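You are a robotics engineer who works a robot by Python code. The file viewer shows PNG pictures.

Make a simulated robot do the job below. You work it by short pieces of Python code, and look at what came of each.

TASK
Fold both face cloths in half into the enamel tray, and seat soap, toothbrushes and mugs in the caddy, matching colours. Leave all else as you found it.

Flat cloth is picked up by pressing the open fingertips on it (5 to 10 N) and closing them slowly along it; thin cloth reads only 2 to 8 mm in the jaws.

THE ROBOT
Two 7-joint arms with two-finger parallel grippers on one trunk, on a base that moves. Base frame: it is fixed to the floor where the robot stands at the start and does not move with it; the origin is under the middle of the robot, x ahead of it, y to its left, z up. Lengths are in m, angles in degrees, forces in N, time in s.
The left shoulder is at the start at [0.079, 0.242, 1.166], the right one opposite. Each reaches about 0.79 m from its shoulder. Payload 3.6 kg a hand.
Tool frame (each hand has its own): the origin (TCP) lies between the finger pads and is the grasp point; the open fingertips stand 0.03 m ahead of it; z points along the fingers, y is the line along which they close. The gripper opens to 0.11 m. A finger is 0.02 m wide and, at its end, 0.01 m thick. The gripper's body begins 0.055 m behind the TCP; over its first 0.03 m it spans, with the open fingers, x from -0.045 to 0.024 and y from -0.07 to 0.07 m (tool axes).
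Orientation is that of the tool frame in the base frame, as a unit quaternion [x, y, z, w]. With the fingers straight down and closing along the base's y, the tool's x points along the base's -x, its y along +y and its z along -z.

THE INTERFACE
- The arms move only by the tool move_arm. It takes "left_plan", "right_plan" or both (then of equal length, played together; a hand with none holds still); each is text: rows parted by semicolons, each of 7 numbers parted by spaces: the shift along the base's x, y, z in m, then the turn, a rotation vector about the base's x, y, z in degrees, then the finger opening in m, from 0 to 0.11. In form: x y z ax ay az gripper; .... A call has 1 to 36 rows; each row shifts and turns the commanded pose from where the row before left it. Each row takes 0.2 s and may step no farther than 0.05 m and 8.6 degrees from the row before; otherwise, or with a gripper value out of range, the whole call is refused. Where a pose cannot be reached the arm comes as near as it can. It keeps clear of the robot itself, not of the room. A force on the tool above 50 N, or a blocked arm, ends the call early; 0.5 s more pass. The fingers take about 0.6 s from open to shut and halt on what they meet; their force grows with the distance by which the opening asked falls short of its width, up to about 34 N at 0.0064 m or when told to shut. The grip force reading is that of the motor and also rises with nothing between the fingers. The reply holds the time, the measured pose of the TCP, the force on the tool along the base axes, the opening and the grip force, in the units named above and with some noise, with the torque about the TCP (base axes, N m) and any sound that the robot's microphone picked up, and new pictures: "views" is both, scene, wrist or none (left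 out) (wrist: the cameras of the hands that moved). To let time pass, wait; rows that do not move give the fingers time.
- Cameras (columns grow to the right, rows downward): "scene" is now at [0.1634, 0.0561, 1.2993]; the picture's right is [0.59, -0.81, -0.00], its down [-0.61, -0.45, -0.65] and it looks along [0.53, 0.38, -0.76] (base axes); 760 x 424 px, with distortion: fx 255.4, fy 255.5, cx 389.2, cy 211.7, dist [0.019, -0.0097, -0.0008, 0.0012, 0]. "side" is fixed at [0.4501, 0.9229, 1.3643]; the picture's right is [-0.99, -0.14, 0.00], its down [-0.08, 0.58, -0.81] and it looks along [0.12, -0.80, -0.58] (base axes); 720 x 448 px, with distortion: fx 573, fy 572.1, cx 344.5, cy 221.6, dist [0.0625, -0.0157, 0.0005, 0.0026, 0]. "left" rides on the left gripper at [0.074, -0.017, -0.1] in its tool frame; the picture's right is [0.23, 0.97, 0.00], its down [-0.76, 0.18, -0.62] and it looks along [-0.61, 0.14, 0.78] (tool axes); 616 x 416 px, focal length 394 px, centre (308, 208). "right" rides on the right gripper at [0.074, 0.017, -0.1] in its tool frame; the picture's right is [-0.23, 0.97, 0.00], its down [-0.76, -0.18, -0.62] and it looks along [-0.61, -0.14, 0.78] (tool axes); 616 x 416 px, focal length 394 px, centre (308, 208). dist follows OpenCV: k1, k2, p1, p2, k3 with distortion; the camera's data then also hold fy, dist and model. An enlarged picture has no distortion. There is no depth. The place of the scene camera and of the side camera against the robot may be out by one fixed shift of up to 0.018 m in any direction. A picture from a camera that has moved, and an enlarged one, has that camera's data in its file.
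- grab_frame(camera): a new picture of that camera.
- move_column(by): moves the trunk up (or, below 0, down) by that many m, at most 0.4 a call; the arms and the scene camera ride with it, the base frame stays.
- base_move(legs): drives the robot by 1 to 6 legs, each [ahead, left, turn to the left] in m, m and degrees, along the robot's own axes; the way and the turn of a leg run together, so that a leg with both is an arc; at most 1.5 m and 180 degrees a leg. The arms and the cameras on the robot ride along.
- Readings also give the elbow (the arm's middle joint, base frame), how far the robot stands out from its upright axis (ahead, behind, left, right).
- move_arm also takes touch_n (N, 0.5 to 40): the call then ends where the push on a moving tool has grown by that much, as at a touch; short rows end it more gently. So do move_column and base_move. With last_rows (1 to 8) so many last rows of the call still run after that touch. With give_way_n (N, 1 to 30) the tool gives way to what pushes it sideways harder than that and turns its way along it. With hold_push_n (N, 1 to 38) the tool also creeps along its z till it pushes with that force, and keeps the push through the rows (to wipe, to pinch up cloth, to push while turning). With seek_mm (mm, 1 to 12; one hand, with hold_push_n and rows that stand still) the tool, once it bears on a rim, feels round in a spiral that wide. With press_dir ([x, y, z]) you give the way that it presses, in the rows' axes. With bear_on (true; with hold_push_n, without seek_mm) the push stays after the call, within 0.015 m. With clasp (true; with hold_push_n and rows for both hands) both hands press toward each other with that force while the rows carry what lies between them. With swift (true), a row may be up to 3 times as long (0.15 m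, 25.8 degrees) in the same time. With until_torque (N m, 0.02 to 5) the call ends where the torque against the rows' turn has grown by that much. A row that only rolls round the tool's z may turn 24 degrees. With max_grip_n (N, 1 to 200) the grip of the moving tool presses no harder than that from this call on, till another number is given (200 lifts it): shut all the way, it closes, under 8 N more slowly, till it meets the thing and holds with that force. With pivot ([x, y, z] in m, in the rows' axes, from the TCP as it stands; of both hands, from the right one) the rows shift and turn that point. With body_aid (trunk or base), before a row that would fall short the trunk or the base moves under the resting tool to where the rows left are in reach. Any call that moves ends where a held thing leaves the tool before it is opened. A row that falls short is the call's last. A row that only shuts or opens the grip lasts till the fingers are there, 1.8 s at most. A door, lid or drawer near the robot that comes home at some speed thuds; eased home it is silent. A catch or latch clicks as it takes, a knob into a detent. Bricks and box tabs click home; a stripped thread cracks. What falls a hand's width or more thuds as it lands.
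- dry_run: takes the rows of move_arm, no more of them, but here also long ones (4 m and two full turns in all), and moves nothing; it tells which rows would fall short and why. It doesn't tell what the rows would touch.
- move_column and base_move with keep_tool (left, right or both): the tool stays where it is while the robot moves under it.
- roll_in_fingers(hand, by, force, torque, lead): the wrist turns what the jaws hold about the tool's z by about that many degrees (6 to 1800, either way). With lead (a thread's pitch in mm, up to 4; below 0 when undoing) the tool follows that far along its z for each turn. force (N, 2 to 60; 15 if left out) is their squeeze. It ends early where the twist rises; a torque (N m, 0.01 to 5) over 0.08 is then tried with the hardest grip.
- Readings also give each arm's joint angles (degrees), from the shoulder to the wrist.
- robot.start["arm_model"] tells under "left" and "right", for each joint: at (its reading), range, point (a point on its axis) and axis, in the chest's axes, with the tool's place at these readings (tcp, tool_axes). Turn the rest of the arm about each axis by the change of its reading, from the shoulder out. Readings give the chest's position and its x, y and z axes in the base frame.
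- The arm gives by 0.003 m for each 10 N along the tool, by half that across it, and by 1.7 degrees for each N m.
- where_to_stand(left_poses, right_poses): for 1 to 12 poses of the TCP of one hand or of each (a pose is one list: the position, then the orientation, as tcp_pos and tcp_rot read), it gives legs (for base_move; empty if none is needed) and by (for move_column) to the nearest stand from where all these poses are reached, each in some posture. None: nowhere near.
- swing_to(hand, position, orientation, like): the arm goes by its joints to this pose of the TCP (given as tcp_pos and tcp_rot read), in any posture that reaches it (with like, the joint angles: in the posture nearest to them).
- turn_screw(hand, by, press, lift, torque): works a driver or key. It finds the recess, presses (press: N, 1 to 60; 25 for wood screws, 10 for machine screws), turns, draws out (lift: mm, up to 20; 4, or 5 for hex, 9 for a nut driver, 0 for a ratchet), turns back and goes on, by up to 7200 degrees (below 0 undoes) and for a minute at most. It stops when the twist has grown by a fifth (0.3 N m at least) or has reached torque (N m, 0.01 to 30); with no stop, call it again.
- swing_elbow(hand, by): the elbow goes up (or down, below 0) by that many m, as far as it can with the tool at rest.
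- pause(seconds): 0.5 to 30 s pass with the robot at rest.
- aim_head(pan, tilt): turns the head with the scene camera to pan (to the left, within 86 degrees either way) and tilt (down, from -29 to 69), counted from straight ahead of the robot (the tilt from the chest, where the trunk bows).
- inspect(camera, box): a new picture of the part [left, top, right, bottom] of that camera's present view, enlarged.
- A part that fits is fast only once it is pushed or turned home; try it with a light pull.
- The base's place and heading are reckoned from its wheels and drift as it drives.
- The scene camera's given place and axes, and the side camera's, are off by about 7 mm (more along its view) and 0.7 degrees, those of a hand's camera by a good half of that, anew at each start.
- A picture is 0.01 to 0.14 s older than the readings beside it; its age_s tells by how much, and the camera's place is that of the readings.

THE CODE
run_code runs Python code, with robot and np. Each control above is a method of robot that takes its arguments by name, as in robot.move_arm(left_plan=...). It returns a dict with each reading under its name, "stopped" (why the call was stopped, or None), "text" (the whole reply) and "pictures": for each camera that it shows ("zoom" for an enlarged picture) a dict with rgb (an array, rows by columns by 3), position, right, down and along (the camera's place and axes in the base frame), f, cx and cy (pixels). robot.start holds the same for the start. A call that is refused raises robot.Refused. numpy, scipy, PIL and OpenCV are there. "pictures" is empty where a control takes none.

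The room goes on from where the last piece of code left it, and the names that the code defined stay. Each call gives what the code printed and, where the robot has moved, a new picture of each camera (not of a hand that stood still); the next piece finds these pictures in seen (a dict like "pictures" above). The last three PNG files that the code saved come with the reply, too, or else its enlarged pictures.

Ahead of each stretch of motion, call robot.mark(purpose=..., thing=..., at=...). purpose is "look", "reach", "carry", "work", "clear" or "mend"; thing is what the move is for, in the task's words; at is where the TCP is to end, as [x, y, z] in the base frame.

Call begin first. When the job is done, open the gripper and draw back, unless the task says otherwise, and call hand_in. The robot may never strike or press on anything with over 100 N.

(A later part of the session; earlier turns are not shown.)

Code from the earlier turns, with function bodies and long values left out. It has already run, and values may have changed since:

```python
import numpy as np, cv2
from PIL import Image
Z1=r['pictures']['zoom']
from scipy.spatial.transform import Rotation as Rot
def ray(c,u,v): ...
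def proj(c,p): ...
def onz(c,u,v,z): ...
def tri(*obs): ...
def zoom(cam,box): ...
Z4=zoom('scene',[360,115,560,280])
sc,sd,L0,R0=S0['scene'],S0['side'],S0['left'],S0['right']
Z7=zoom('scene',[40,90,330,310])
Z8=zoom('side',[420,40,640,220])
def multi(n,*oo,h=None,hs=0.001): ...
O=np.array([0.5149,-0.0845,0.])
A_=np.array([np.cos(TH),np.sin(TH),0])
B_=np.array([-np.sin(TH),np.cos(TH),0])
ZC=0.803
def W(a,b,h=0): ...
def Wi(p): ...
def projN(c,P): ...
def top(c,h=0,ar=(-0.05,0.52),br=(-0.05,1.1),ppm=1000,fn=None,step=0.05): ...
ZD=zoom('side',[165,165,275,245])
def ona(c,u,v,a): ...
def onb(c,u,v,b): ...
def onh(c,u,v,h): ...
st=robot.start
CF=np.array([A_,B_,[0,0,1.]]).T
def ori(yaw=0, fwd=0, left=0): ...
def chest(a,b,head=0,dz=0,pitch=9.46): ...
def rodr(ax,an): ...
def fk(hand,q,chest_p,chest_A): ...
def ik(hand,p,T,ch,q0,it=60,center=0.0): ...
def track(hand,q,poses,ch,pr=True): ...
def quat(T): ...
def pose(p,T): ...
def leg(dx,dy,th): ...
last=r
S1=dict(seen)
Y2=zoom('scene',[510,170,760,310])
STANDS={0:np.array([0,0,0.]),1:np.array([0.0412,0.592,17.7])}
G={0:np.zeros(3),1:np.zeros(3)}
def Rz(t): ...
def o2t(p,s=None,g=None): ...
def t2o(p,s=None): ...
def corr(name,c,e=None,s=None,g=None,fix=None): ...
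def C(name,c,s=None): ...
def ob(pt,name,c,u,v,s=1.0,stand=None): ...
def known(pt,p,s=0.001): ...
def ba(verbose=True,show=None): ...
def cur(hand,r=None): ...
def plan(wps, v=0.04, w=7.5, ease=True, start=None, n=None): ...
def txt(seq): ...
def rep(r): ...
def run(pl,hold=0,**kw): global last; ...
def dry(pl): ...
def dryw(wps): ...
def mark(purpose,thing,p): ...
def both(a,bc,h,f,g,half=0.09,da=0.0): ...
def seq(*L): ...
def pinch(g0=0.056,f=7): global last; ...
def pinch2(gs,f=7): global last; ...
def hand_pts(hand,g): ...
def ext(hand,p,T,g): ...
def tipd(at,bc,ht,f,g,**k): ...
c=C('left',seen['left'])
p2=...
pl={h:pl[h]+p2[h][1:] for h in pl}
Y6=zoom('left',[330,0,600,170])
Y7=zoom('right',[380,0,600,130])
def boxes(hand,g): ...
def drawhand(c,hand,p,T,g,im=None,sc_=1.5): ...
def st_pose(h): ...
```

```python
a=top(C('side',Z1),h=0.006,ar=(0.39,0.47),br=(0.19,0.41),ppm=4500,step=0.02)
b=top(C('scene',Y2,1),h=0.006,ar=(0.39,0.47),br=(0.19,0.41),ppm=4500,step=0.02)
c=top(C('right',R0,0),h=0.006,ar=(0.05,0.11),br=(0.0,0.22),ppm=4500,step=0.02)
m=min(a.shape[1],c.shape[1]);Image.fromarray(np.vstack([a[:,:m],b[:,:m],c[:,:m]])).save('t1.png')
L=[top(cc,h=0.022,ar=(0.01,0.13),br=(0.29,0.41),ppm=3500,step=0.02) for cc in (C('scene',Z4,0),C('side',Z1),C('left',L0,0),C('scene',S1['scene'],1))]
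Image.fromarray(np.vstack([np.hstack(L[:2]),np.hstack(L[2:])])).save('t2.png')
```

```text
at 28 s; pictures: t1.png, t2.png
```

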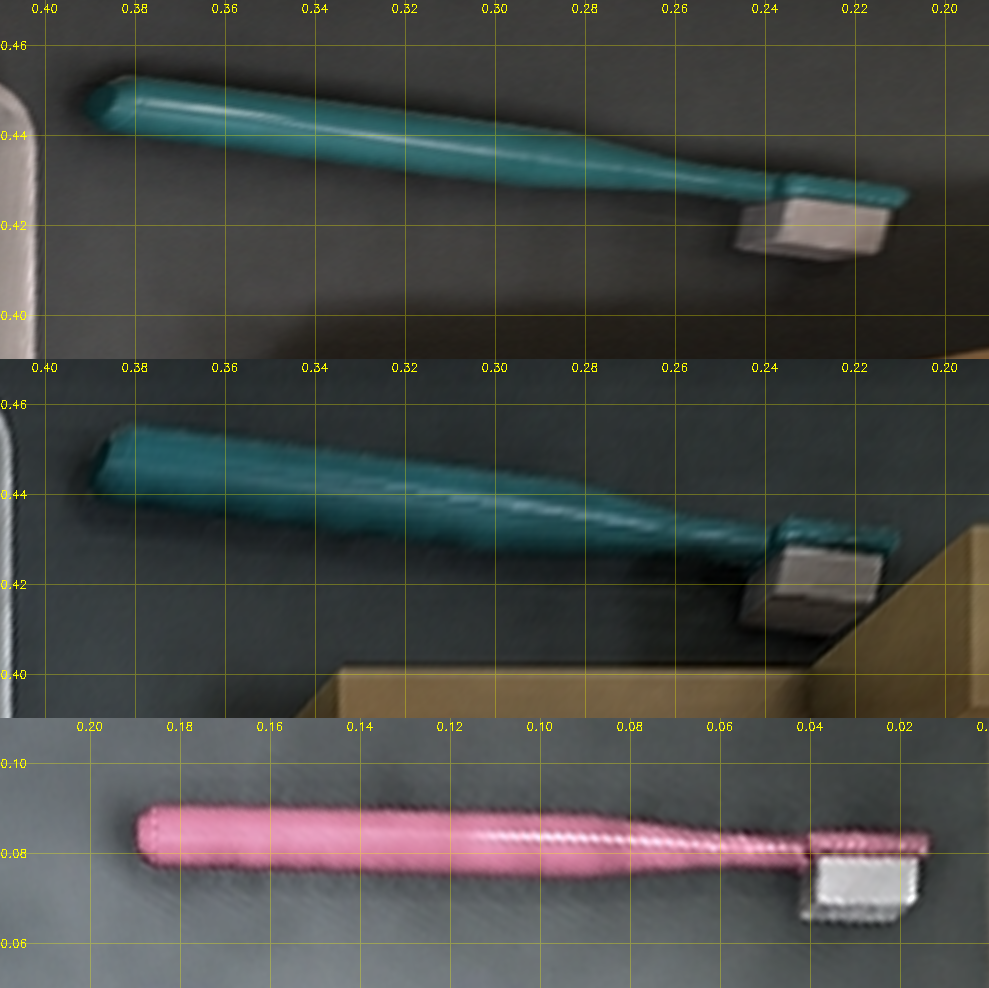

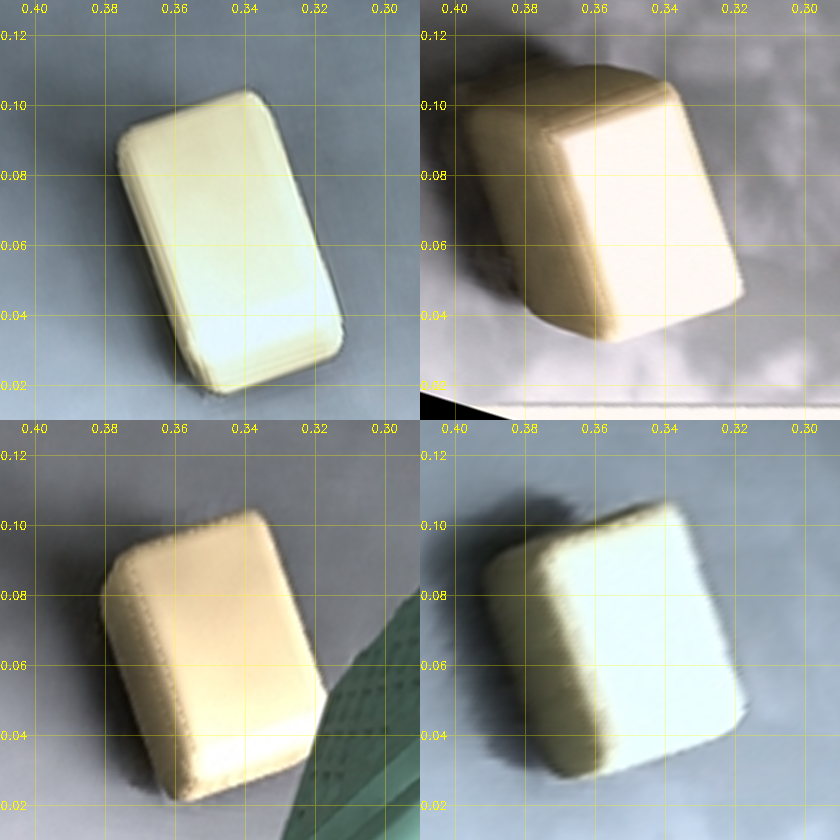

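```python
def boxes(hand,g):
    sy=-1 if hand=='left' else 1;I=np.eye(3);B=[]
    def bx(n,x,y,z):B.append((n,np.array([np.mean(x),np.mean(y),np.mean(z)]),I,np.abs([x[1]-x[0],y[1]-y[0],z[1]-z[0]])/2))
    for s in(1,-1):
        bx('tip',[-.01,.01],[s*g/2,s*(g/2+.01)],[.008,.03]);bx('fing',[-.011,.011],[s*g/2,s*(g/2+.015)],[-.045,.008]);bx('clamp',[-.013,.013],[s*(g/2+.001),s*(g/2+.017)],[-.056,-.04])
    bx('rail',[-.024,.024],[-.058,.058],[-.076,-.055]);bx('house',[-.024,.024],[-.056,.056],[-.108,-.076]);bx('box',[-.046,-.024],[-.018,.018],[-.105,-.056])
    bx('wrist',[-.036,.036],[-.036,.036],[-.15,-.108]);bx('wrist2',[-.045,.045],[-.045,.045],[-.24,-.15])
    al=np.array([-.607,-.142*sy,.782]);rt=np.array([-.227*sy,.974,0]);dn=np.cross(al,rt)
    B.append(('cam',np.array([.074,.017*sy,-.1])-al*.013,np.array([rt,dn,al]).T,np.array([.015,.015,.015])))
    return B
def samples(hand,g):
    out=[]
    for n,ce,R,hf in boxes(hand,g):
        ax=[np.linspace(-1,1,max(2,int(h_*2/0.005)+1)) for h_ in hf];V=np.stack(np.meshgrid(*ax),-1).reshape(-1,3);V=V[np.abs(V).max(1)>0.999]
        out.append((n,ce+(V*hf)@R.T))
    return out
def sdbox(q,a,b,h):
    lo=np.array([a[0],b[0],h[0]]);hi=np.array([a[1],b[1],h[1]]);d=np.maximum(lo-q,q-hi);return np.linalg.norm(np.maximum(d,0),axis=1)+np.minimum(d.max(1),0)
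def sdcyl(q,c,r,h):
    d=np.c_[np.linalg.norm(q[:,:2]-c,axis=1)-r,q[:,2]-h];return np.linalg.norm(np.maximum(d,0),axis=1)+np.minimum(d.max(1),0)
ROOM={'wall':lambda q:0.48-q[:,0],'sidewall':lambda q:q[:,1]+0.13,'counter':lambda q:sdbox(q,(0,.48),(0,1.008),(-.02,0)),
 'bblock':lambda q:sdbox(q,(.341,.378),(.157,.256),(0,.058)),'caddy':lambda q:np.minimum(sdbox(q,(.279,.378),(.255,.354),(0,.0265)),sdbox(q,(.279,.378),(.055,.156),(0,.0265))),
 'tray':lambda q:sdbox(q,(.283,.446),(.418,.977),(0,.02)),'tmug':lambda q:sdcyl(q,[.191,.293],.035,.095),'pmug':lambda q:sdcyl(q,[.207,.142],.035,.095)}
def clear(hand,p,T,g,lim=0.03,skip=()):
    res={}
    for n,P in samples(hand,g):
        q=(P@T.T+p-O)@CF-[0,0,ZC]
        for k,f in ROOM.items():
            if k in skip:continue
            d=f(q).min()
            if d<lim and d<res.get(k,(9,))[0]:res[k]=(round(float(d),4),n)
    return res
def brush_grasp(butt,d,s,beta,phi,depth):
    # d: unit dir toward butt (counter axes); grasp point s from butt; brush axis lies 'depth' behind the fingertip
    d=np.array([d[0],d[1],0.]);d/=np.linalg.norm(d);n=np.array([d[1],-d[0],0]);Zv=np.array([0,0,1.]);b,f=np.radians([beta,phi])
    dn=-Zv*np.cos(f)+n*np.sin(f);y=n*np.cos(f)+Zv*np.sin(f);z=dn*np.cos(b)+d*np.sin(b);x=np.cross(y,z)
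    T=CF@np.array([x,y,z]).T;gp=W(*(np.array([butt[0],butt[1],0.006])-d*s))
    return gp-T[:,2]*(0.03-depth),T
def insert_pose(hole,hb,s,beta,depth,yaw):
    T=Rz(np.radians(yaw))@ori(0,90-beta);return W(hole[0],hole[1],hb+s)-T[:,2]*(0.03-depth),T
for s in(0.08,0.09):
  for beta in(25,30,35):
    for phi in(7,10,13):
        p,T=brush_grasp((0.446,0.388),(0.018,0.175),s,beta,phi,-0.001);print(s,beta,phi,clear('right',p,T,0.026))
for beta in(25,30):
  for yaw in(-10,0,10):
    print('ins teal',beta,yaw,clear('right',*insert_pose((.3596,.182),0.008,0.085,beta,0.0,yaw),0.012),'pink',clear('right',*insert_pose((.3596,.231),0.008,0.085,beta,0.0,yaw+10),0.012))
```

```text
0.08 25 7 {'wall': (-0.0029, 'rail'), 'counter': (-0.0001, 'tip'), 'bblock': (0.0083, 'rail'), 'caddy': (0.0266, 'fing')}
0.08 25 10 {'wall': (0.0021, 'rail'), 'counter': (-0.0013, 'tip'), 'bblock': (0.005, 'rail'), 'caddy': (0.0249, 'fing')}
0.08 25 13 {'wall': (0.0071, 'rail'), 'counter': (-0.0024, 'tip'), 'bblock': (0.0022, 'rail'), 'caddy': (0.0231, 'fing')}
0.08 30 7 {'wall': (-0.0023, 'rail'), 'counter': (-0.0009, 'tip'), 'bblock': (0.0029, 'rail'), 'caddy': (0.0261, 'fing')}
0.08 30 10 {'wall': (0.0026, 'rail'), 'counter': (-0.0021, 'tip'), 'bblock': (-0.0005, 'rail'), 'caddy': (0.0245, 'fing')}
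0.08 30 13 {'wall': (0.0065, 'rail'), 'counter': (-0.0032, 'tip'), 'bblock': (-0.0038, 'rail'), 'caddy': (0.0227, 'fing')}
0.08 35 7 {'wall': (-0.0018, 'rail'), 'counter': (-0.0017, 'tip'), 'bblock': (-0.0028, 'rail'), 'caddy': (0.0257, 'fing')}
0.08 35 10 {'wall': (0.0022, 'rail'), 'counter': (-0.0028, 'tip'), 'bblock': (-0.0063, 'rail'), 'caddy': (0.0241, 'fing')}
0.08 35 13 {'wall': (0.0057, 'rail'), 'counter': (-0.004, 'tip'), 'bblock': (-0.0091, 'rail'), 'caddy': (0.0222, 'fing')}
0.09 25 7 {'wall': (-0.0019, 'rail'), 'counter': (-0.0001, 'tip'), 'bblock': (0.0082, 'rail'), 'caddy': (0.0256, 'fing')}
0.09 25 10 {'wall': (0.0031, 'rail'), 'counter': (-0.0013, 'tip'), 'bblock': (0.0047, 'rail'), 'caddy': (0.0239, 'fing')}
0.09 25 13 {'wall': (0.0081, 'rail'), 'counter': (-0.0024, 'tip'), 'bblock': (0.001, 'rail'), 'caddy': (0.0222, 'fing')}
0.09 30 7 {'wall': (-0.0013, 'rail'), 'counter': (-0.0009, 'tip'), 'bblock': (0.0029, 'rail'), 'caddy': (0.0251, 'fing')}
0.09 30 10 {'wall': (0.0036, 'rail'), 'counter': (-0.0021, 'tip'), 'bblock': (-0.0005, 'rail'), 'caddy': (0.0235, 'fing')}
0.09 30 13 {'wall': (0.0075, 'rail'), 'counter': (-0.0032, 'tip'), 'bblock': (-0.0042, 'rail'), 'caddy': (0.0217, 'fing')}
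0.09 35 7 {'wall': (-0.0008, 'rail'), 'counter': (-0.0017, 'tip'), 'bblock': (-0.0028, 'rail'), 'caddy': (0.0247, 'fing')}
0.09 35 10 {'wall': (0.0032, 'rail'), 'counter': (-0.0028, 'tip'), 'bblock': (-0.0063, 'rail'), 'caddy': (0.023, 'fing')}
0.09 35 13 {'wall': (0.0067, 'rail'), 'counter': (-0.004, 'tip'), 'bblock': (-0.0098, 'rail'), 'caddy': (0.0212, 'fing')}
ins teal 25 -10 {'bblock': (0.0259, 'tip'), 'pmug': (0.0203, 'rail'), 'tmug': (0.0092, 'cam')} pink {'bblock': (0.0259, 'tip'), 'pmug': (0.0293, 'house'), 'tmug': (-0.0111, 'cam')}
ins teal 25 0 {'bblock': (0.0259, 'tip'), 'pmug': (0.0044, 'cam')} pink {'bblock': (0.0259, 'tip'), 'pmug': (0.0237, 'wrist'), 'tmug': (0.0189, 'cam')}
ins teal 25 10 {'bblock': (0.0259, 'tip'), 'pmug': (-0.0185, 'cam')} pink {'bblock': (0.0259, 'tip'), 'pmug': (-0.0012, 'cam')}
ins teal 30 -10 {'bblock': (0.0263, 'tip'), 'pmug': (0.0288, 'rail'), 'tmug': (0.0086, 'cam')} pink {'bblock': (0.0263, 'tip'), 'tmug': (-0.0109, 'cam')}
ins teal 30 0 {'bblock': (0.0263, 'tip'), 'pmug': (0.0064, 'cam')} pink {'bblock': (0.0263, 'tip'), 'tmug': (0.0191, 'cam'), 'pmug': (0.0285, 'cam')}
ins teal 30 10 {'bblock': (0.0263, 'tip'), 'pmug': (-0.0159, 'cam')} pink {'bblock': (0.0263, 'tip'), 'pmug': (0.0007, 'cam')}
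at 28 s; pictures: none, as the robot has not moved
```

```python
for beta in(25,30):
  for phi in(4,6):
    p,T=brush_grasp((0.446,0.388),(0.018,0.175),0.075,beta,phi,-0.002);p=p-0.014*A_;print(beta,phi,clear('right',p,T,0.048))
up=np.array([0,0,1.])
pt,Tt=brush_grasp((0.446,0.388),(0.018,0.175),0.075,30,5,-0.002);pt=pt-0.014*A_
pp,Tp=brush_grasp((0.084,0.19),(0.003,0.175),0.08,35,0,0.0)
it=insert_pose((.3596,.182),0.008,0.075,30,0,-4);ip=insert_pose((.3596,.231),0.008,0.08,35,0,10)
RS=[tipd(0.15,0.573,0.0,0,0)['right'][:2],tipd(0.42,0.567,0.11,26,0)['right'][:2],tipd(0.329,0.567,0.022,40,0)['right'][:2],(W(.069,.345,.042),ori(-70)),(W(.31,.205,.15),ori(0,10)),(W(.31,.205,.048),ori(0,0)),(pt+up*.1,Tt),(pt,Tt),(it[0]+up*.1,it[1]),it,(pp+up*.1,Tp),(pp,Tp),(ip[0]+up*.1,ip[1]),ip,(W(.191,.293,.08),ori(0,20)),(W(.328,.104,.086),ori(0,20)),(W(.207,.142,.08),ori(0,20)),(W(.328,.304,.086),ori(0,20))]
for a0,b0,hd in[(-0.25,0.52,0),(-0.24,0.46,0)]:
    print(a0,b0,hd);ch=chest(a0,b0,hd);track('right',last['right_joint angles'],RS,ch)
    track('left',last['left_joint angles'],[tipd(0.15,0.573,0.0,0,0)['left'][:2],tipd(0.42,0.567,0.11,26,0)['left'][:2],tipd(0.329,0.567,0.022,40,0)['left'][:2]],ch)
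print(last['chest position'],last['chest axes'])
```

```text
25 4 {'wall': (0.0058, 'rail'), 'counter': (0.0012, 'tip'), 'caddy': (0.0038, 'fing'), 'bblock': (0.0137, 'rail')}
25 6 {'wall': (0.0091, 'rail'), 'counter': (0.0, 'tip'), 'caddy': (0.0032, 'fing'), 'bblock': (0.0118, 'rail')}
30 4 {'wall': (0.0065, 'rail'), 'counter': (0.0004, 'tip'), 'caddy': (0.0034, 'fing'), 'bblock': (0.0071, 'rail')}
30 6 {'wall': (0.0097, 'rail'), 'counter': (-0.0008, 'tip'), 'caddy': (0.0025, 'fing'), 'bblock': (0.0049, 'rail')}
-0.25 0.52 0
right [  96.   16. -113.  106. -124.   81.  -20.] err 0.0000 max 0.0000 elbow [0.13 0.22 0.33]
right [ 104.    8. -109.   65. -122.   72.  -46.] err 0.0000 max 0.0000 elbow [0.14 0.26 0.38]
right [ 101.   10. -126.   96. -159.   72.    2.] err 0.0001 max 0.0001 elbow [0.14 0.25 0.36]
right [  98.   44. -120.  136. -137.   82.  -38.] err 0.0001 max 0.0001 elbow [0.07 0.08 0.34]
right [ 111.   52. -112.   93. -114.   83. -163.] err 0.0001 max 0.0001 elbow [0.04 0.05 0.4 ]
right [  99.   44. -113.   78. -108.   79. -169.] err 0.0001 max 0.0001 elbow [0.07 0.08 0.35]
right [ 91.  29. -86.  45. -92.  84. -99.] err 0.0000 max 0.0001 elbow [0.11 0.15 0.33]
right [  82.   21.  -84.   29.  -89.   78. -110.] err 0.0001 max 0.0001 elbow [0.12 0.19 0.27]
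right [ 109.   69. -112.  116. -162.   57. -118.] err 0.0199 max 0.0199 elbow [-0.03 -0.    0.38]
right [  18.   50.  -13.  108. -162.   56. -165.] err 0.0602 max 0.0602 elbow [-0.11  0.02  0.21]
right [  73.  100.  -82.  109.  -78.   81. -115.] err 0.0000 max 0.0333 elbow [-0.19 -0.03  0.38]
right [  60.   92.  -86.  101.  -71.   65. -120.] err 0.0000 max 0.0000 elbow [-0.16 -0.03  0.35]
right [  91.   67.  -89.  117. -156.   55. -135.] err 0.0001 max 0.0001 elbow [-0.03  0.    0.34]
right [  45.   58.  -48.  109. -161.   52. -153.] err 0.0106 max 0.0106 elbow [-0.05  0.02  0.23]
right [ 101.   55. -114.  128. -148.   80. -120.] err 0.0001 max 0.0094 elbow [0.03 0.04 0.36]
right [ 101.   61. -111.   86. -115.   62. -167.] err 0.0001 max 0.0001 elbow [0.   0.02 0.36]
right [  97.   78. -108.  119. -135.   69. -150.] err 0.0000 max 0.0001 elbow [-0.08 -0.02  0.35]
right [ 102.   40. -112.   96. -128.   70. -136.] err 0.0000 max 0.0000 elbow [0.09 0.1  0.36]
left [  62.   38.  -74.  117.   99. -116.   22.] err 0.0000 max 0.0000 elbow [0.04 0.93 0.21]
left [ 82.  23. -72.  76.  81. -95. -11.] err 0.0000 max 0.0000 elbow [0.12 0.86 0.28]
left [ 65.  34. -79. 105.  49. -89.  10.] err 0.0000 max 0.0000 elbow [0.06 0.91 0.21]
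-0.24 0.46 0
right [  95.    6. -112.   99. -122.   81.  -17.] err 0.0000 max 0.0000 elbow [0.15 0.21 0.33]
right [ 103.   -2. -110.   58. -121.   74.  -44.] err 0.0000 max 0.0000 elbow [0.15 0.26 0.37]
right [ 102.   -1. -126.   89. -154.   73.    4.] err 0.0001 max 0.0001 elbow [0.15 0.24 0.36]
right [ 101.   29. -122.  133. -134.   79.  -24.] err 0.0001 max 0.0001 elbow [0.12 0.09 0.35]
right [ 112.   46. -113.   98. -114.   82. -152.] err 0.0000 max 0.0000 elbow [0.07 0.01 0.4 ]
right [  99.   39. -114.   83. -109.   79. -159.] err 0.0001 max 0.0001 elbow [0.1  0.04 0.35]
right [ 91.  27. -86.  54. -94.  79. -87.] err 0.0000 max 0.0001 elbow [0.13 0.1  0.32]
right [ 81.  21. -85.  41. -91.  71. -95.] err 0.0000 max 0.0000 elbow [0.13 0.13 0.27]
right [ 137.   46. -145.  122. -160.   60.  -92.] err 0.1120 max 0.1142 elbow [0.04 0.04 0.53]
right [ 130.   31. -145.  112. -160.   49.  -73.] err 0.0619 max 0.1150 elbow [0.08 0.03 0.44]
right [  76.  100.  -85.  121.  -80.   73. -101.] err 0.0000 max 0.1201 elbow [-0.18 -0.09  0.38]
right [  62.   91.  -88.  113.  -77.   56. -105.] err 0.0000 max 0.0000 elbow [-0.14 -0.09  0.35]
right [ 111.   58. -113.  120. -161.   58. -118.] err 0.0049 max 0.0049 elbow [ 0.02 -0.03  0.39]
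right [  64.   58.  -70.  111. -161.   56. -141.] err 0.0303 max 0.0303 elbow [ 0.01 -0.04  0.29]
right [ 106.   41. -120.  128. -147.   80. -106.] err 0.0001 max 0.0269 elbow [0.09 0.03 0.38]
right [ 103.   58. -113.   95. -121.   64. -154.] err 0.0000 max 0.0001 elbow [ 0.03 -0.03  0.36]
right [  99.   71. -111.  125. -142.   73. -137.] err 0.0000 max 0.0000 elbow [-0.03 -0.07  0.35]
right [ 103.   32. -113.   96. -130.   72. -127.] err 0.0000 max 0.0000 elbow [0.12 0.08 0.37]
left [  60.   49.  -72.  121.   98. -112.   14.] err 0.0000 max 0.0000 elbow [0.02 0.92 0.23]
left [ 80.  32. -69.  82.  82. -95. -15.] err 0.0000 max 0.0000 elbow [0.1  0.84 0.28]
left [ 60.  44. -74. 110.  48. -84.   4.] err 0.0000 max 0.0000 elbow [0.03 0.9  0.22]
[0.097, 0.6073, 1.1699] [[0.9383, 0.3049, -0.1633], [-0.3091, 0.951, 0.0001], [0.1553, 0.0504, 0.9866]]
at 28 s; pictures: none, as the robot has not moved
```

```python
def flip(pT):return pT[0],pT[1]@np.diag([-1.,-1,1])
stand_now=Wi(o2t([*last['robot x, y, heading'][:2],0]));print(stand_now)
def future(hand,poses,a0,b0):
    off=(stand_now[0]-a0)*A_+(stand_now[1]-b0)*B_
    L=[cur(hand)+(0.05,)]+[(p+off,T,0.05) for p,T in poses]
    r=robot.dry_run(**{hand+'_plan':txt(L)});return r['text']
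pt,Tt=flip(brush_grasp((0.446,0.388),(0.018,0.175),0.075,27,5,-0.002));pt=pt-0.014*A_
print(clear('right',pt,Tt,0.048))
pp,Tp=flip(brush_grasp((0.084,0.19),(0.003,0.175),0.08,35,0,0.0));print(clear('right',pp,Tp,0.03))
def RSq(y1,y2):
    it=flip(insert_pose((.3596,.182),0.008,0.075,27,0,y1));ip=flip(insert_pose((.3596,.231),0.008,0.08,35,0,y2))
    return [tipd(0.15,0.573,0.0,0,0)['right'][:2],tipd(0.42,0.567,0.11,26,0)['right'][:2],tipd(0.329,0.567,0.022,40,0)['right'][:2],(W(.12,.4,.13),ori(-80)),(W(.069,.345,.042),ori(-70)),(W(.1,.32,.15),ori(-90)),(W(.31,.205,.15),ori(-180,0)),(W(.31,.205,.048),ori(-180,0)),(W(.31,.205,.12),ori(-180,0)),(pt+up*.1,Tt),(pt,Tt),(pt+up*.14,Tt),(it[0]+up*.07,it[1]),it,(pp+up*.14,Tp),(pp,Tp),(pp+up*.17,Tp),(ip[0]+up*.07,ip[1]),ip],it,ip
for y in(0,20,40,55):
    RS,it,ip=RSq(y,y);print('yaw',y,clear('right',*it,0.012),clear('right',*ip,0.012))
    for a0,b0 in[(-0.25,0.52)]:
        try:print(a0,b0,future('right',RS,a0,b0))
        except robot.Refused as e:print('ref',e)
        o=track('right',last['right_joint angles'],RS,chest(a0,b0),pr=False)
        for i in(7,10,12,13,15,17,18):print('   ',i,np.round(o[i][0]),round(o[i][2],4),np.round(Wi(o[i][3][3]),2))
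```

```text
[-0.2511  0.777  -0.803 ]
{'counter': (0.0003, 'tip'), 'caddy': (0.0034, 'fing'), 'bblock': (0.0099, 'rail'), 'wall': (0.0077, 'rail')}
{'counter': (0.0003, 'tip')}
yaw 0 {'bblock': (0.0161, 'tip'), 'pmug': (0.0009, 'box')} {'bblock': (0.0218, 'tip')}
-0.25 0.52 right hand would fall short: row 13, 14, 15, 18, 19 (row 13: joint 5 at its end (1 is at the shoulder); short by 0.023 m and 19.0 degrees; another posture of the arm reaches the last pose; with body_aid the robot looks for a place from which the rows are in reach)
    7 [  92.   45. -102.   78. -117.   86.    9.] 0.0 [0.07 0.08 0.33]
    10 [ 82.  21. -85.  31. -92.  78.  74.] 0.0 [0.12 0.19 0.28]
    12 [  30.   61.  -23.  114. -162.   58.   25.] 0.0349 [-0.09 -0.01  0.26]
    13 [  13.   31.    1.  107. -162.   55.  -10.] 0.0354 [-0.12  0.08  0.13]
    15 [ 56.  92. -82. 101. -71.  65.  60.] 0.0 [-0.16 -0.03  0.35]
    17 [ 120.   58. -128.  115. -161.   54.   72.] 0.0156 [0.01 0.02 0.4 ]
    18 [  98.   61. -112.  108. -161.   49.   65.] 0.0349 [-0.    0.02  0.32]
yaw 20 {'bblock': (0.0161, 'tip'), 'pmug': (0.0004, 'box')} {'bblock': (0.0218, 'tip'), 'pmug': (0.0289, 'box')}
-0.25 0.52 every row is in reach
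    7 [  92.   45. -102.   78. -117.   86.    9.] 0.0 [0.07 0.08 0.33]
    10 [ 82.  21. -85.  31. -92.  78.  74.] 0.0 [0.12 0.19 0.28]
    12 [  71.   75.  -77.  108. -145.   23.   36.] 0.0001 [-0.07 -0.02  0.32]
    13 [  44.   68.  -55.  102. -150.   20.   31.] 0.0001 [-0.08 -0.    0.26]
    15 [ 29.  92. -55. 101. -69.  64.  59.] 0.0 [-0.15 -0.03  0.36]
    17 [  59.   66.  -56.  112. -144.   49.   19.] 0.0001 [-0.05  0.    0.28]
    18 [  50.   62.  -55.  107. -150.   41.   22.] 0.0001 [-0.05  0.01  0.25]
yaw 40 {'bblock': (0.0161, 'tip'), 'pmug': (0.0147, 'rail')} {'bblock': (0.0218, 'tip'), 'pmug': (0.0289, 'box')}
-0.25 0.52 every row is in reach
    7 [  92.   45. -102.   78. -117.   86.    9.] 0.0 [0.07 0.08 0.33]
    10 [ 82.  21. -85.  31. -92.  78.  74.] 0.0 [0.12 0.19 0.28]
    12 [ 66.  73. -68.  93. -62.  30. -60.] 0.0 [-0.07 -0.01  0.31]
    13 [ 55.  67. -63.  87. -54.  27. -74.] 0.0 [-0.06 -0.    0.27]
    15 [ 50.  92. -76. 101. -71.  65.  60.] 0.0 [-0.15 -0.03  0.35]
    17 [  61.   66.  -55.   99. -101.   44.  -30.] 0.0 [-0.04  0.    0.28]
    18 [ 55.  63. -58.  94. -96.  35. -35.] 0.0 [-0.04  0.01  0.26]
yaw 55 {'bblock': (0.0161, 'tip'), 'pmug': (0.0181, 'rail')} {'bblock': (0.0218, 'tip')}
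-0.25 0.52 every row is in reach
    7 [  92.   45. -102.   78. -117.   86.    9.] 0.0 [0.07 0.08 0.33]
    10 [ 82.  21. -85.  31. -92.  78.  74.] 0.0 [0.12 0.19 0.28]
    12 [ 63.  66. -59.  78. -60.  57. -87.] 0.0 [-0.04  0.    0.29]
    13 [ 56.  60. -57.  71. -57.  56. -97.] 0.0 [-0.03  0.02  0.25]
    15 [ 44.  92. -70. 101. -70.  64.  59.] 0.0 [-0.15 -0.03  0.35]
    17 [ 61.  61. -49.  87. -87.  61. -65.] 0.0 [-0.03  0.02  0.27]
    18 [ 54.  57. -50.  81. -83.  55. -72.] 0.0 [-0.03  0.03  0.24]
at 28 s; pictures: scene, side
```

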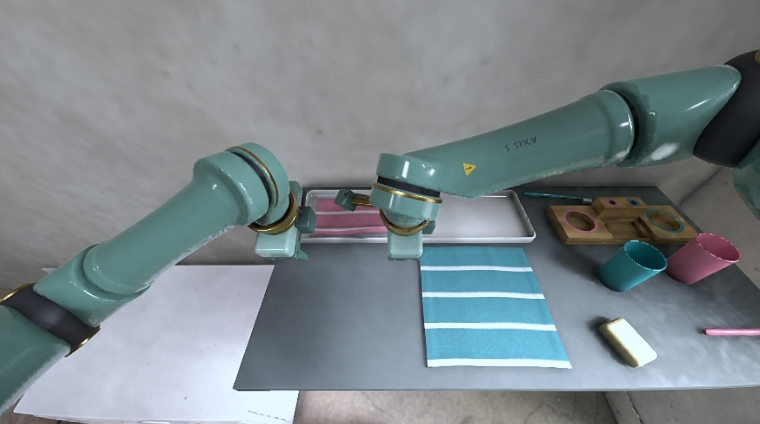

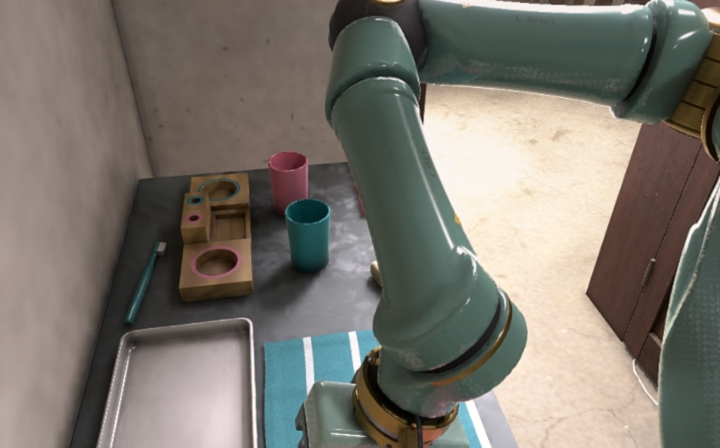

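```python
mark('reach','teal face cloth',W(0.151,0.573,0.033))
last=robot.base_move(legs=[[0,-0.255,0]]);print(last['robot x, y, heading'])
STANDS[2]=np.array(last['robot x, y, heading']);
c0=np.array([*STANDS[2][:2],0]);d=o2t(c0,1)-c0;G[2]=np.array([d[0],d[1],G[1][2]]);CUR=2;rep(last)
```

```text
[0.1206, 0.3459, 17.6]
t 29.8 stopped: None
left abh [0.2145 0.6567 0.1295] z [ 0.339  0.007 -0.941] F [ 0.3 -0.2 -0.4] gap 0.0562 gf 0.1 q [  57.   31.  -53.  122.   99. -142.   30.] elb [0.05 0.9  0.19]
right abh [0.212  0.4759 0.1285] z [ 0.348  0.001 -0.937] F [ 0.6 -1.1 -0.2] gap 0.056 gf 0.0 q [ 108.   19. -109.  114. -136.   88.  -16.] elb [0.13 0.2  0.4 ]
at 30 s; pictures: scene, right, left, side
```

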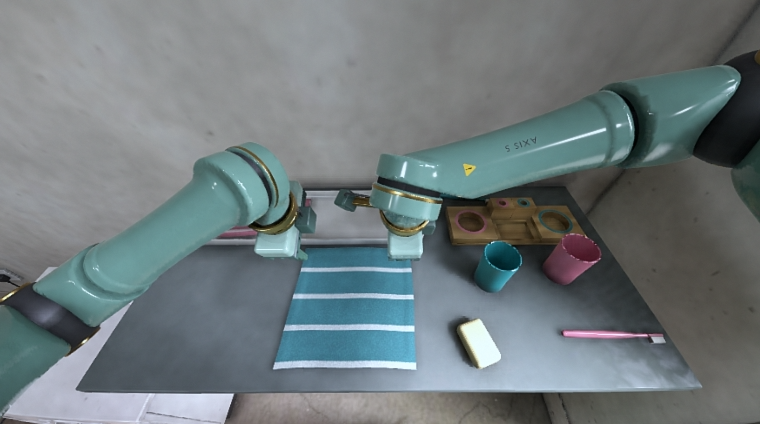

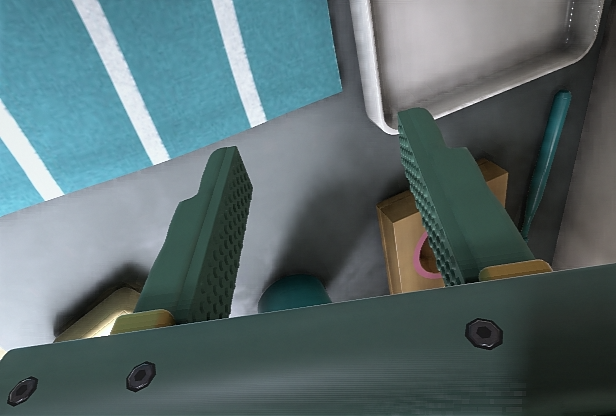

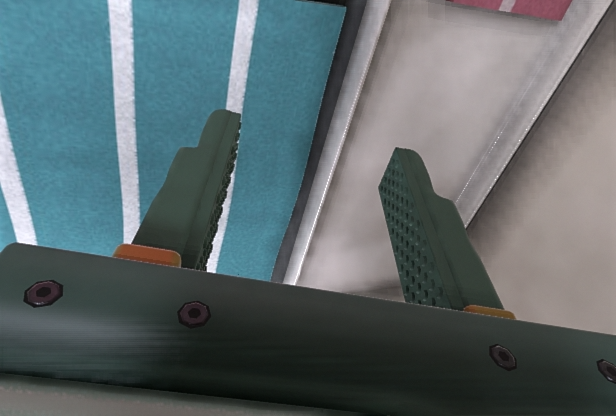

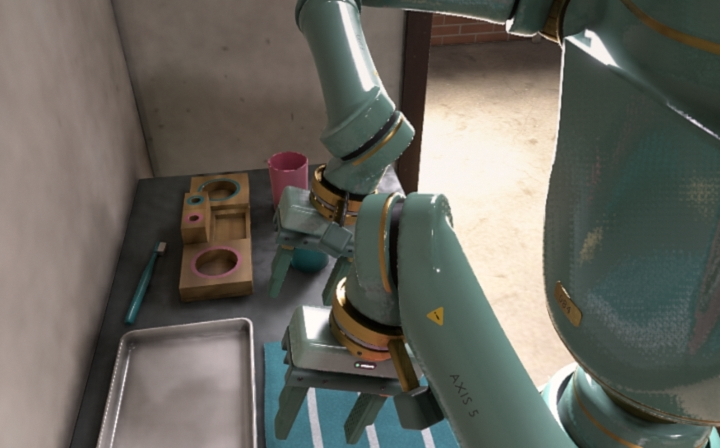

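```python
S4=dict(seen)
X1=zoom('scene',[260,235,520,385]);X2=zoom('scene',[435,180,635,300]);X3=zoom('side',[250,270,410,448])
```

```text
at 30 s; pictures: 058_zoom.png, 059_zoom.png, 060_zoom.png
```

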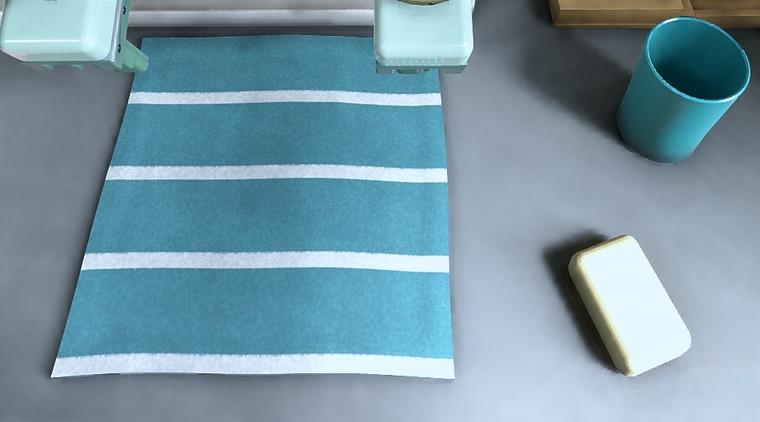

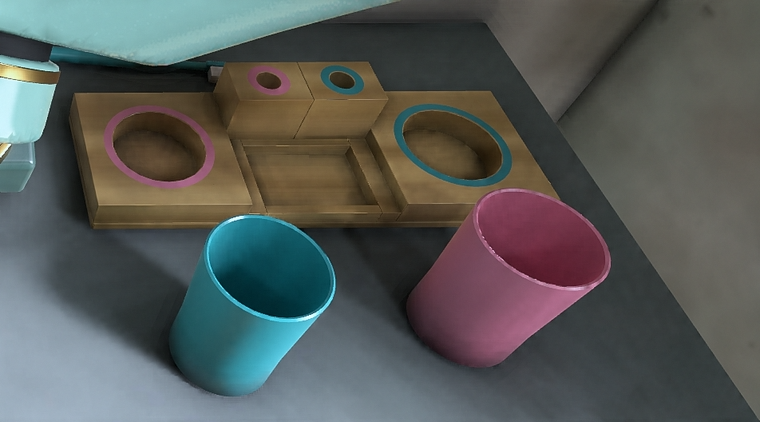

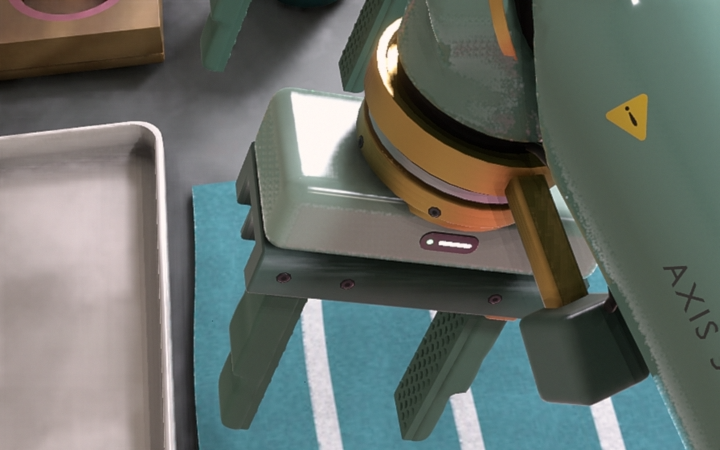

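```python
for n,uv in dict(tNR=(455,379),tNL=(52,377),tFL=(143,38),tS1=(449,264),tS2=(447,175),tS3=(441,100),tS2L=(107,173),tS3L=(129,98)).items():multi(n,('scene',X1,*uv,1.5))
for n,uv in dict(pring=(159,146),phole=(269,80),thole=(342,80),k2=(99,206),k3=(75,93),k4=(224,63),k5=(369,62),k6=(388,98),k7=(238,98),k8=(491,91),cFR=(485,23)).items():multi(n,('scene',X2,*uv,1.5))
multi('tmug',('scene',X2,270,268,2.5));multi('pmug',('scene',X2,541,239,2.5));multi('tring',('scene',X2,452,144,1.5),('scene',Y2,461,151,1.5,1),('side',ZD,352,138,2.5,0))
multi('ccorner',('scene',S4['scene'],702,387,1));multi('cNL',('scene',S4['scene'],76,390,1))
for n,uv in dict(tFR=(342,92),tS3=(259,124),tS2=(161,162),tS1=(53,198),k2=(387,222)).items():
    if n!='k2':multi(n,('right',S4['right'],*uv,1))
multi('tbutt',('right',S4['right'],563,93,2));multi('tFL',('left',S4['left'],346,8,1))
def tool_pt(hand,v,r=None):
    r=last if r is None else r;return np.array(r[hand+'_tcp_pos'])+Rot.from_quat(r[hand+'_tcp_rot']).apply(v)
ba(show=['tNR','tNL','tFL','tFR','pring','tring','phole','thole','tmug','pmug','tbutt','cFR','cFL','k4','k5','k6','k7'])
for hand,v in[('left',[0.01,0.033,0.03]),('left',[0.01,-0.033,0.03]),('right',[0.01,0.033,0.03]),('right',[0.01,-0.033,0.03])]:print(proj(C('side',X3),o2t(tool_pt(hand,v))))
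```

```text
scene [13.2347 -1.4042  2.2176] [0.4969 0.4641 0.5361]
side [-4.98   -5.1025 -0.6969] [ 0.022  -0.2891  0.2593]
left [-2.7719 -1.3324 -0.4881] [-0.1137  0.0481  0.0563]
right [-4.3314 -2.5252  4.8083] [-0.2482 -0.1571 -0.0644]
zc 0.8014271114002457 fix [-0.0001 -0.0049 -0.003 ] G {1: array([ 0.5073, -9.3651,  0.1608]), 2: array([-0.7128, -8.5737,  0.2559])}
cFL [ 0.4843  1.0114 -0.0016] []
cFR [ 0.4832 -0.0051 -0.0014] []
k1 [ 0.2829  0.35   -0.0017] [('scene', 1, [-1.5, 1.2])]
k4 [0.3811 0.2533 0.0562] []
k5 [0.3812 0.1529 0.0559] []
k6 [0.3452 0.1548 0.0566] []
k7 [0.3456 0.2546 0.057 ] []
phole [0.3632 0.2281 0.0566] []
pmug [0.2088 0.1403 0.0926] []
pring [0.3321 0.3023 0.0251] []
tFL [0.2735 0.6923 0.0014] []
tFR [0.2714 0.4518 0.0015] []
tNL [0.0331 0.6954 0.0016] []
tNR [0.0304 0.4555 0.0013] []
tbutt [0.4496 0.3859 0.0033] []
thole [0.3633 0.1787 0.0567] []
tmug [0.1924 0.2914 0.0926] []
tring [0.3313 0.1025 0.0261] []
[240.3669 431.4509]
[416.1217 442.1805]
[214.3753  75.7282]
[352.6445  96.5159]
at 30 s; pictures: none, as the robot has not moved
```

```python
bc=0.5738
LAY2=[(0.422,0.112,26),(0.410,0.098,29),(0.387,0.086,34),(0.362,0.064,39),(0.342,0.038,45),(0.332,0.015,50)]
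dryw(seq(both(0.1556,bc,0.033,0,0.056),both(0.1556,bc,0.16,0,0),both(0.385,0.568,0.16,22,0),*[tipd(a,0.568,h,f,0) for a,h,f in LAY2]))
mark('reach','teal face cloth',W(0.1556,bc,0.031))
run(plan(seq(both(0.160,bc,0.07,3,0.056,half=0.0905,da=0.001),both(0.1556,bc,0.038,0,0.056,half=0.0905,da=0.0011)),v=[0.03,0.018]))
run(plan(seq(both(0.1556,bc,0.026,0,0.056,half=0.0905,da=0.0011)),v=0.003,ease=False),touch_n=3);
```

```text
every row is in reach
t 32.1 stopped: None
left abh [0.1585 0.6676 0.0367] z [-0.    -0.003 -1.   ] F [-0.5  1.6 -0.4] gap 0.0562 gf 0.2 q [  48.   32.  -55.  116.  104. -137.   26.] elb [0.01 0.91 0.16]
right abh [0.1553 0.4856 0.0378] z [ 0.006 -0.008 -1.   ] F [-0.1 -0.6 -0.3] gap 0.056 gf 0.1 q [  95.   17. -110.  107. -126.   84.  -22.] elb [0.14 0.22 0.33]
left joints allow a turn about the tool's z of: [210.0, -150.0]
right joints allow a turn about the tool's z of: [220.0, -160.0]
t 33.6 stopped: stopped in row 5 (right hand): the force on the tool changed by as much as was asked; the commanded pose now lies on the row's line, as far along as the tool got
left abh [0.1573 0.6657 0.0309] z [ 0.001 -0.002 -1.   ] F [ 0.1 -0.3  0. ] gap 0.0562 gf 0.0 q [  47.   32.  -55.  115.  102. -136.   25.] elb [0.01 0.91 0.16]
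right abh [0.1566 0.4827 0.0321] z [-0.003  0.    -1.   ] F [ 0.6 -0.9  0.7] gap 0.056 gf 0.1 q [  94.   18. -110.  106. -126.   83.  -22.] elb [0.14 0.21 0.33]
left joints allow a turn about the tool's z of: [200.0, -150.0]
right joints allow a turn about the tool's z of: [220.0, -160.0]
stopped in row 5 (right hand): the force on the tool changed by as much as was asked; the commanded pose now lies on the row's line, as far along as the tool got
at 34 s; pictures: scene, right, left, side
```

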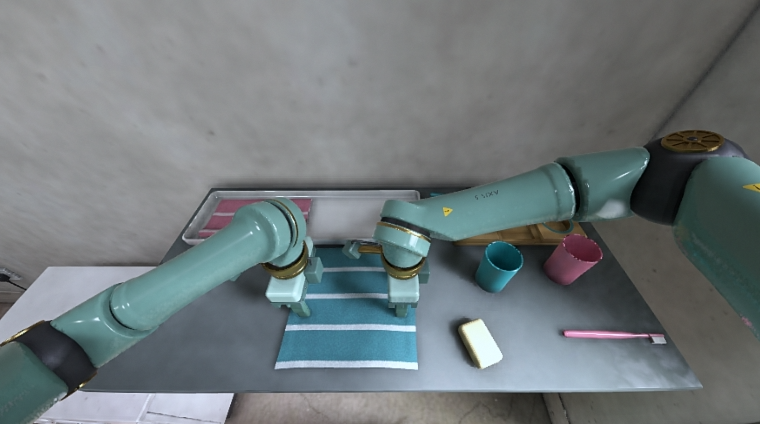

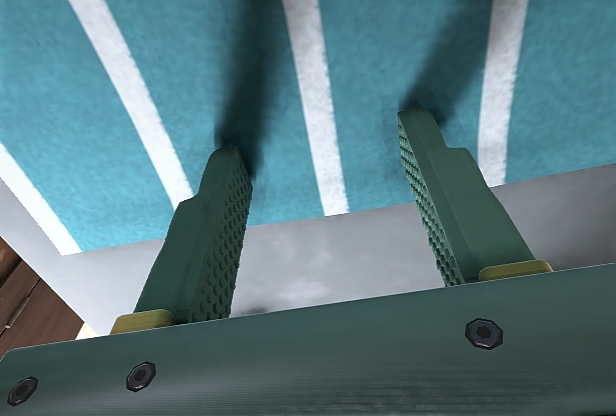

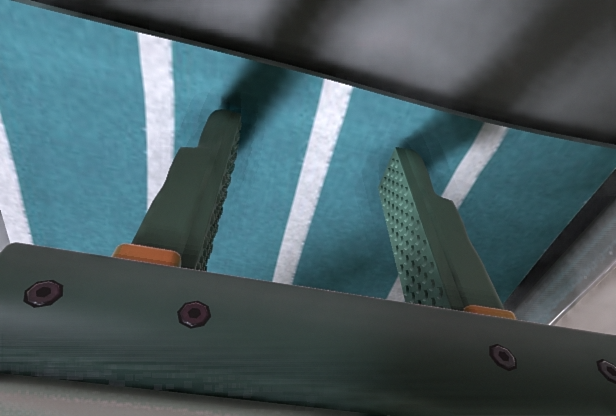

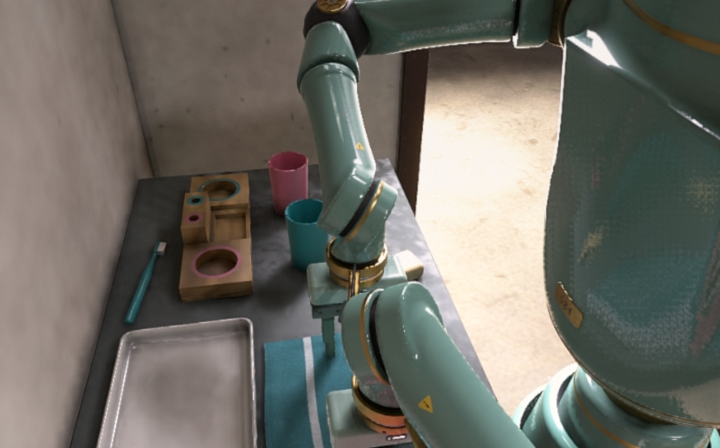

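```python
mark('work','teal face cloth',W(0.156,bc,0.03))
pinch2([0.056]*5+[0.0467,0.0373,0.028,0.019,0.01,0,0])
```

```text
t 37.9 stopped: None
left abh [0.1567 0.6649 0.0297] z [-0.002 -0.001 -1.   ] F [1.1 1.3 5.6] gap 0.0053 gf 34.3 q [  47.   31.  -56.  115.  102. -136.   25.] elb [0.01 0.91 0.16]
right abh [0.1541 0.4826 0.0302] z [ 0.002  0.001 -1.   ] F [ 0.8 -1.1  9.6] gap 0.0046 gf 34.3 q [  94.   18. -111.  106. -126.   83.  -22.] elb [0.14 0.21 0.33]
left joints allow a turn about the tool's z of: [200.0, -150.0]
right joints allow a turn about the tool's z of: [220.0, -160.0]
at 38 s; pictures: scene, right, left, side
```

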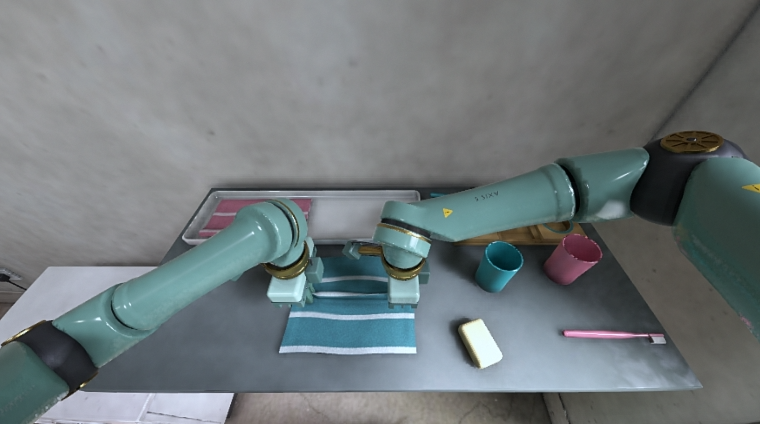

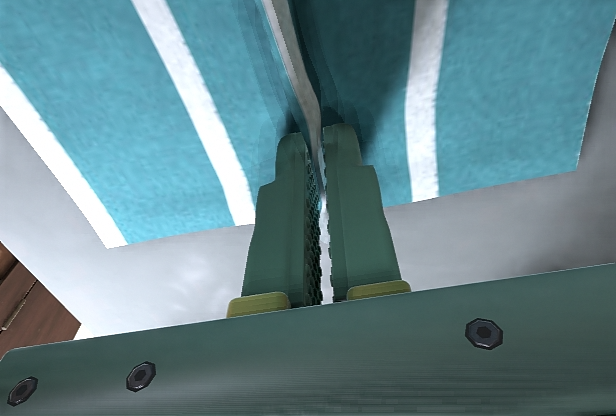

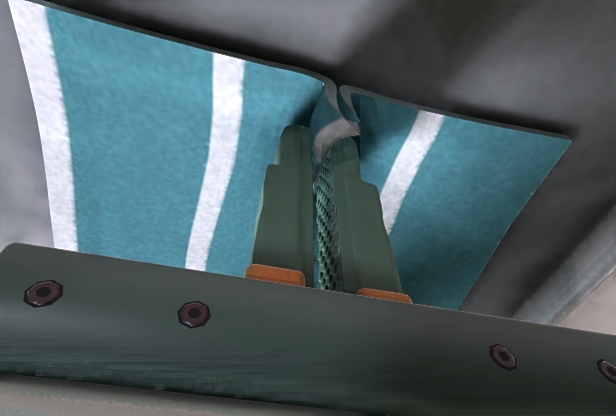

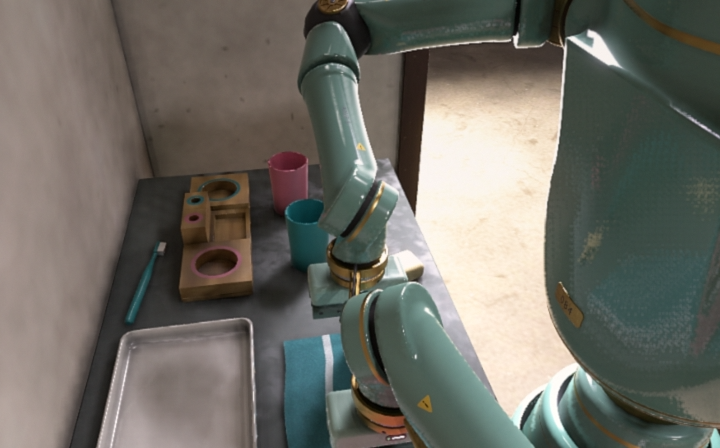

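```python
print(onh(C('right',seen['right']),106,248,0.001),onh(C('right',seen['right']),576,170,0.001),onh(C('left',seen['left']),571,140,0.001),onh(C('left',seen['left']),9,1,0.001))
mark('work','teal face cloth',W(0.395,0.568,0.15))
H=0.0912
pl=plan(seq(both(0.156,bc,0.09,0,0,half=H),both(0.19,bc-0.001,0.162,3,0,half=H),both(0.30,0.57,0.175,12,0,half=H),both(0.392,0.568,0.158,23,0,half=H)),v=[0.018,0.022,0.025,0.02])
run(pl,hold=1);
```

```text
[0.053  0.4568 0.001 ] [0.2471 0.4538 0.001 ] [0.248  0.6915 0.001 ] [0.0556 0.6941 0.001 ]
t 42.8 stopped: None
left abh [0.3916 0.659  0.1555] z [ 0.389  0.001 -0.921] F [-0.4  0.2  0.2] gap 0.0052 gf 34.0 q [  69.   15.  -45.   79.   76. -120.  -10.] elb [0.1  0.83 0.23]
right abh [0.3937 0.4774 0.155 ] z [ 0.38  -0.001 -0.925] F [0.2 0.  0. ] gap 0.0048 gf 34.7 q [ 105.   10. -106.   68. -122.   79.  -49.] elb [0.15 0.25 0.39]
left joints allow a turn about the tool's z of: [160.0, -220.0]
right joints allow a turn about the tool's z of: [240.0, -130.0]
at 43 s; pictures: scene, right, left, side
```

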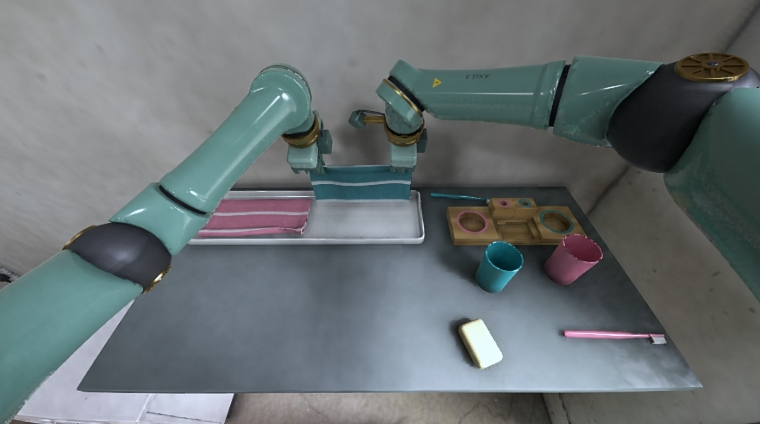

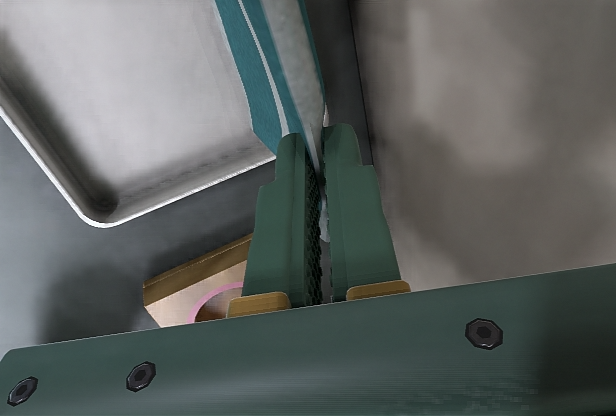

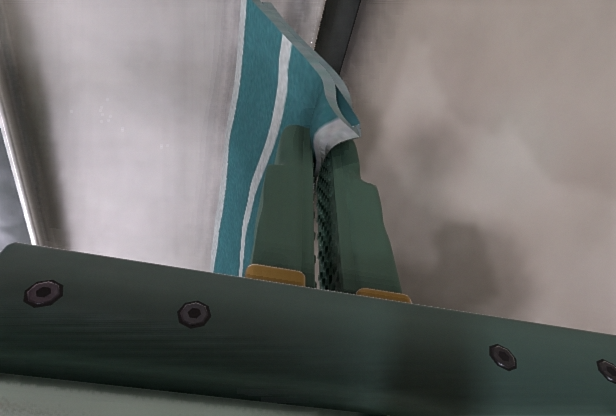

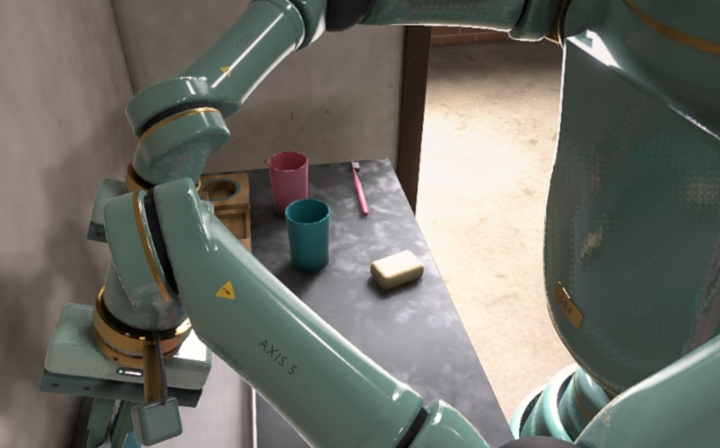

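```python
S5=dict(seen)
X4=zoom('scene',[190,150,440,260]);X5=zoom('scene',[250,190,330,245])
c=C('scene',X4)
top(c,h=0.019,ar=(0.26,0.48),br=(0.40,0.92),ppm=2200,fn='t1.png',step=0.02);Image.fromarray(X4['rgb']).save('t2.png');Image.fromarray(X5['rgb']).save('t3.png')
p,e=tri((C('scene',S5['scene']),410,199.5),(C('right',S5['right']),252,128));print(Wi(p),e)
```

```text
[0.3982 0.4504 0.0335] [0.0029, 0.0029]
at 43 s; pictures: t1.png, t2.png, t3.png
```

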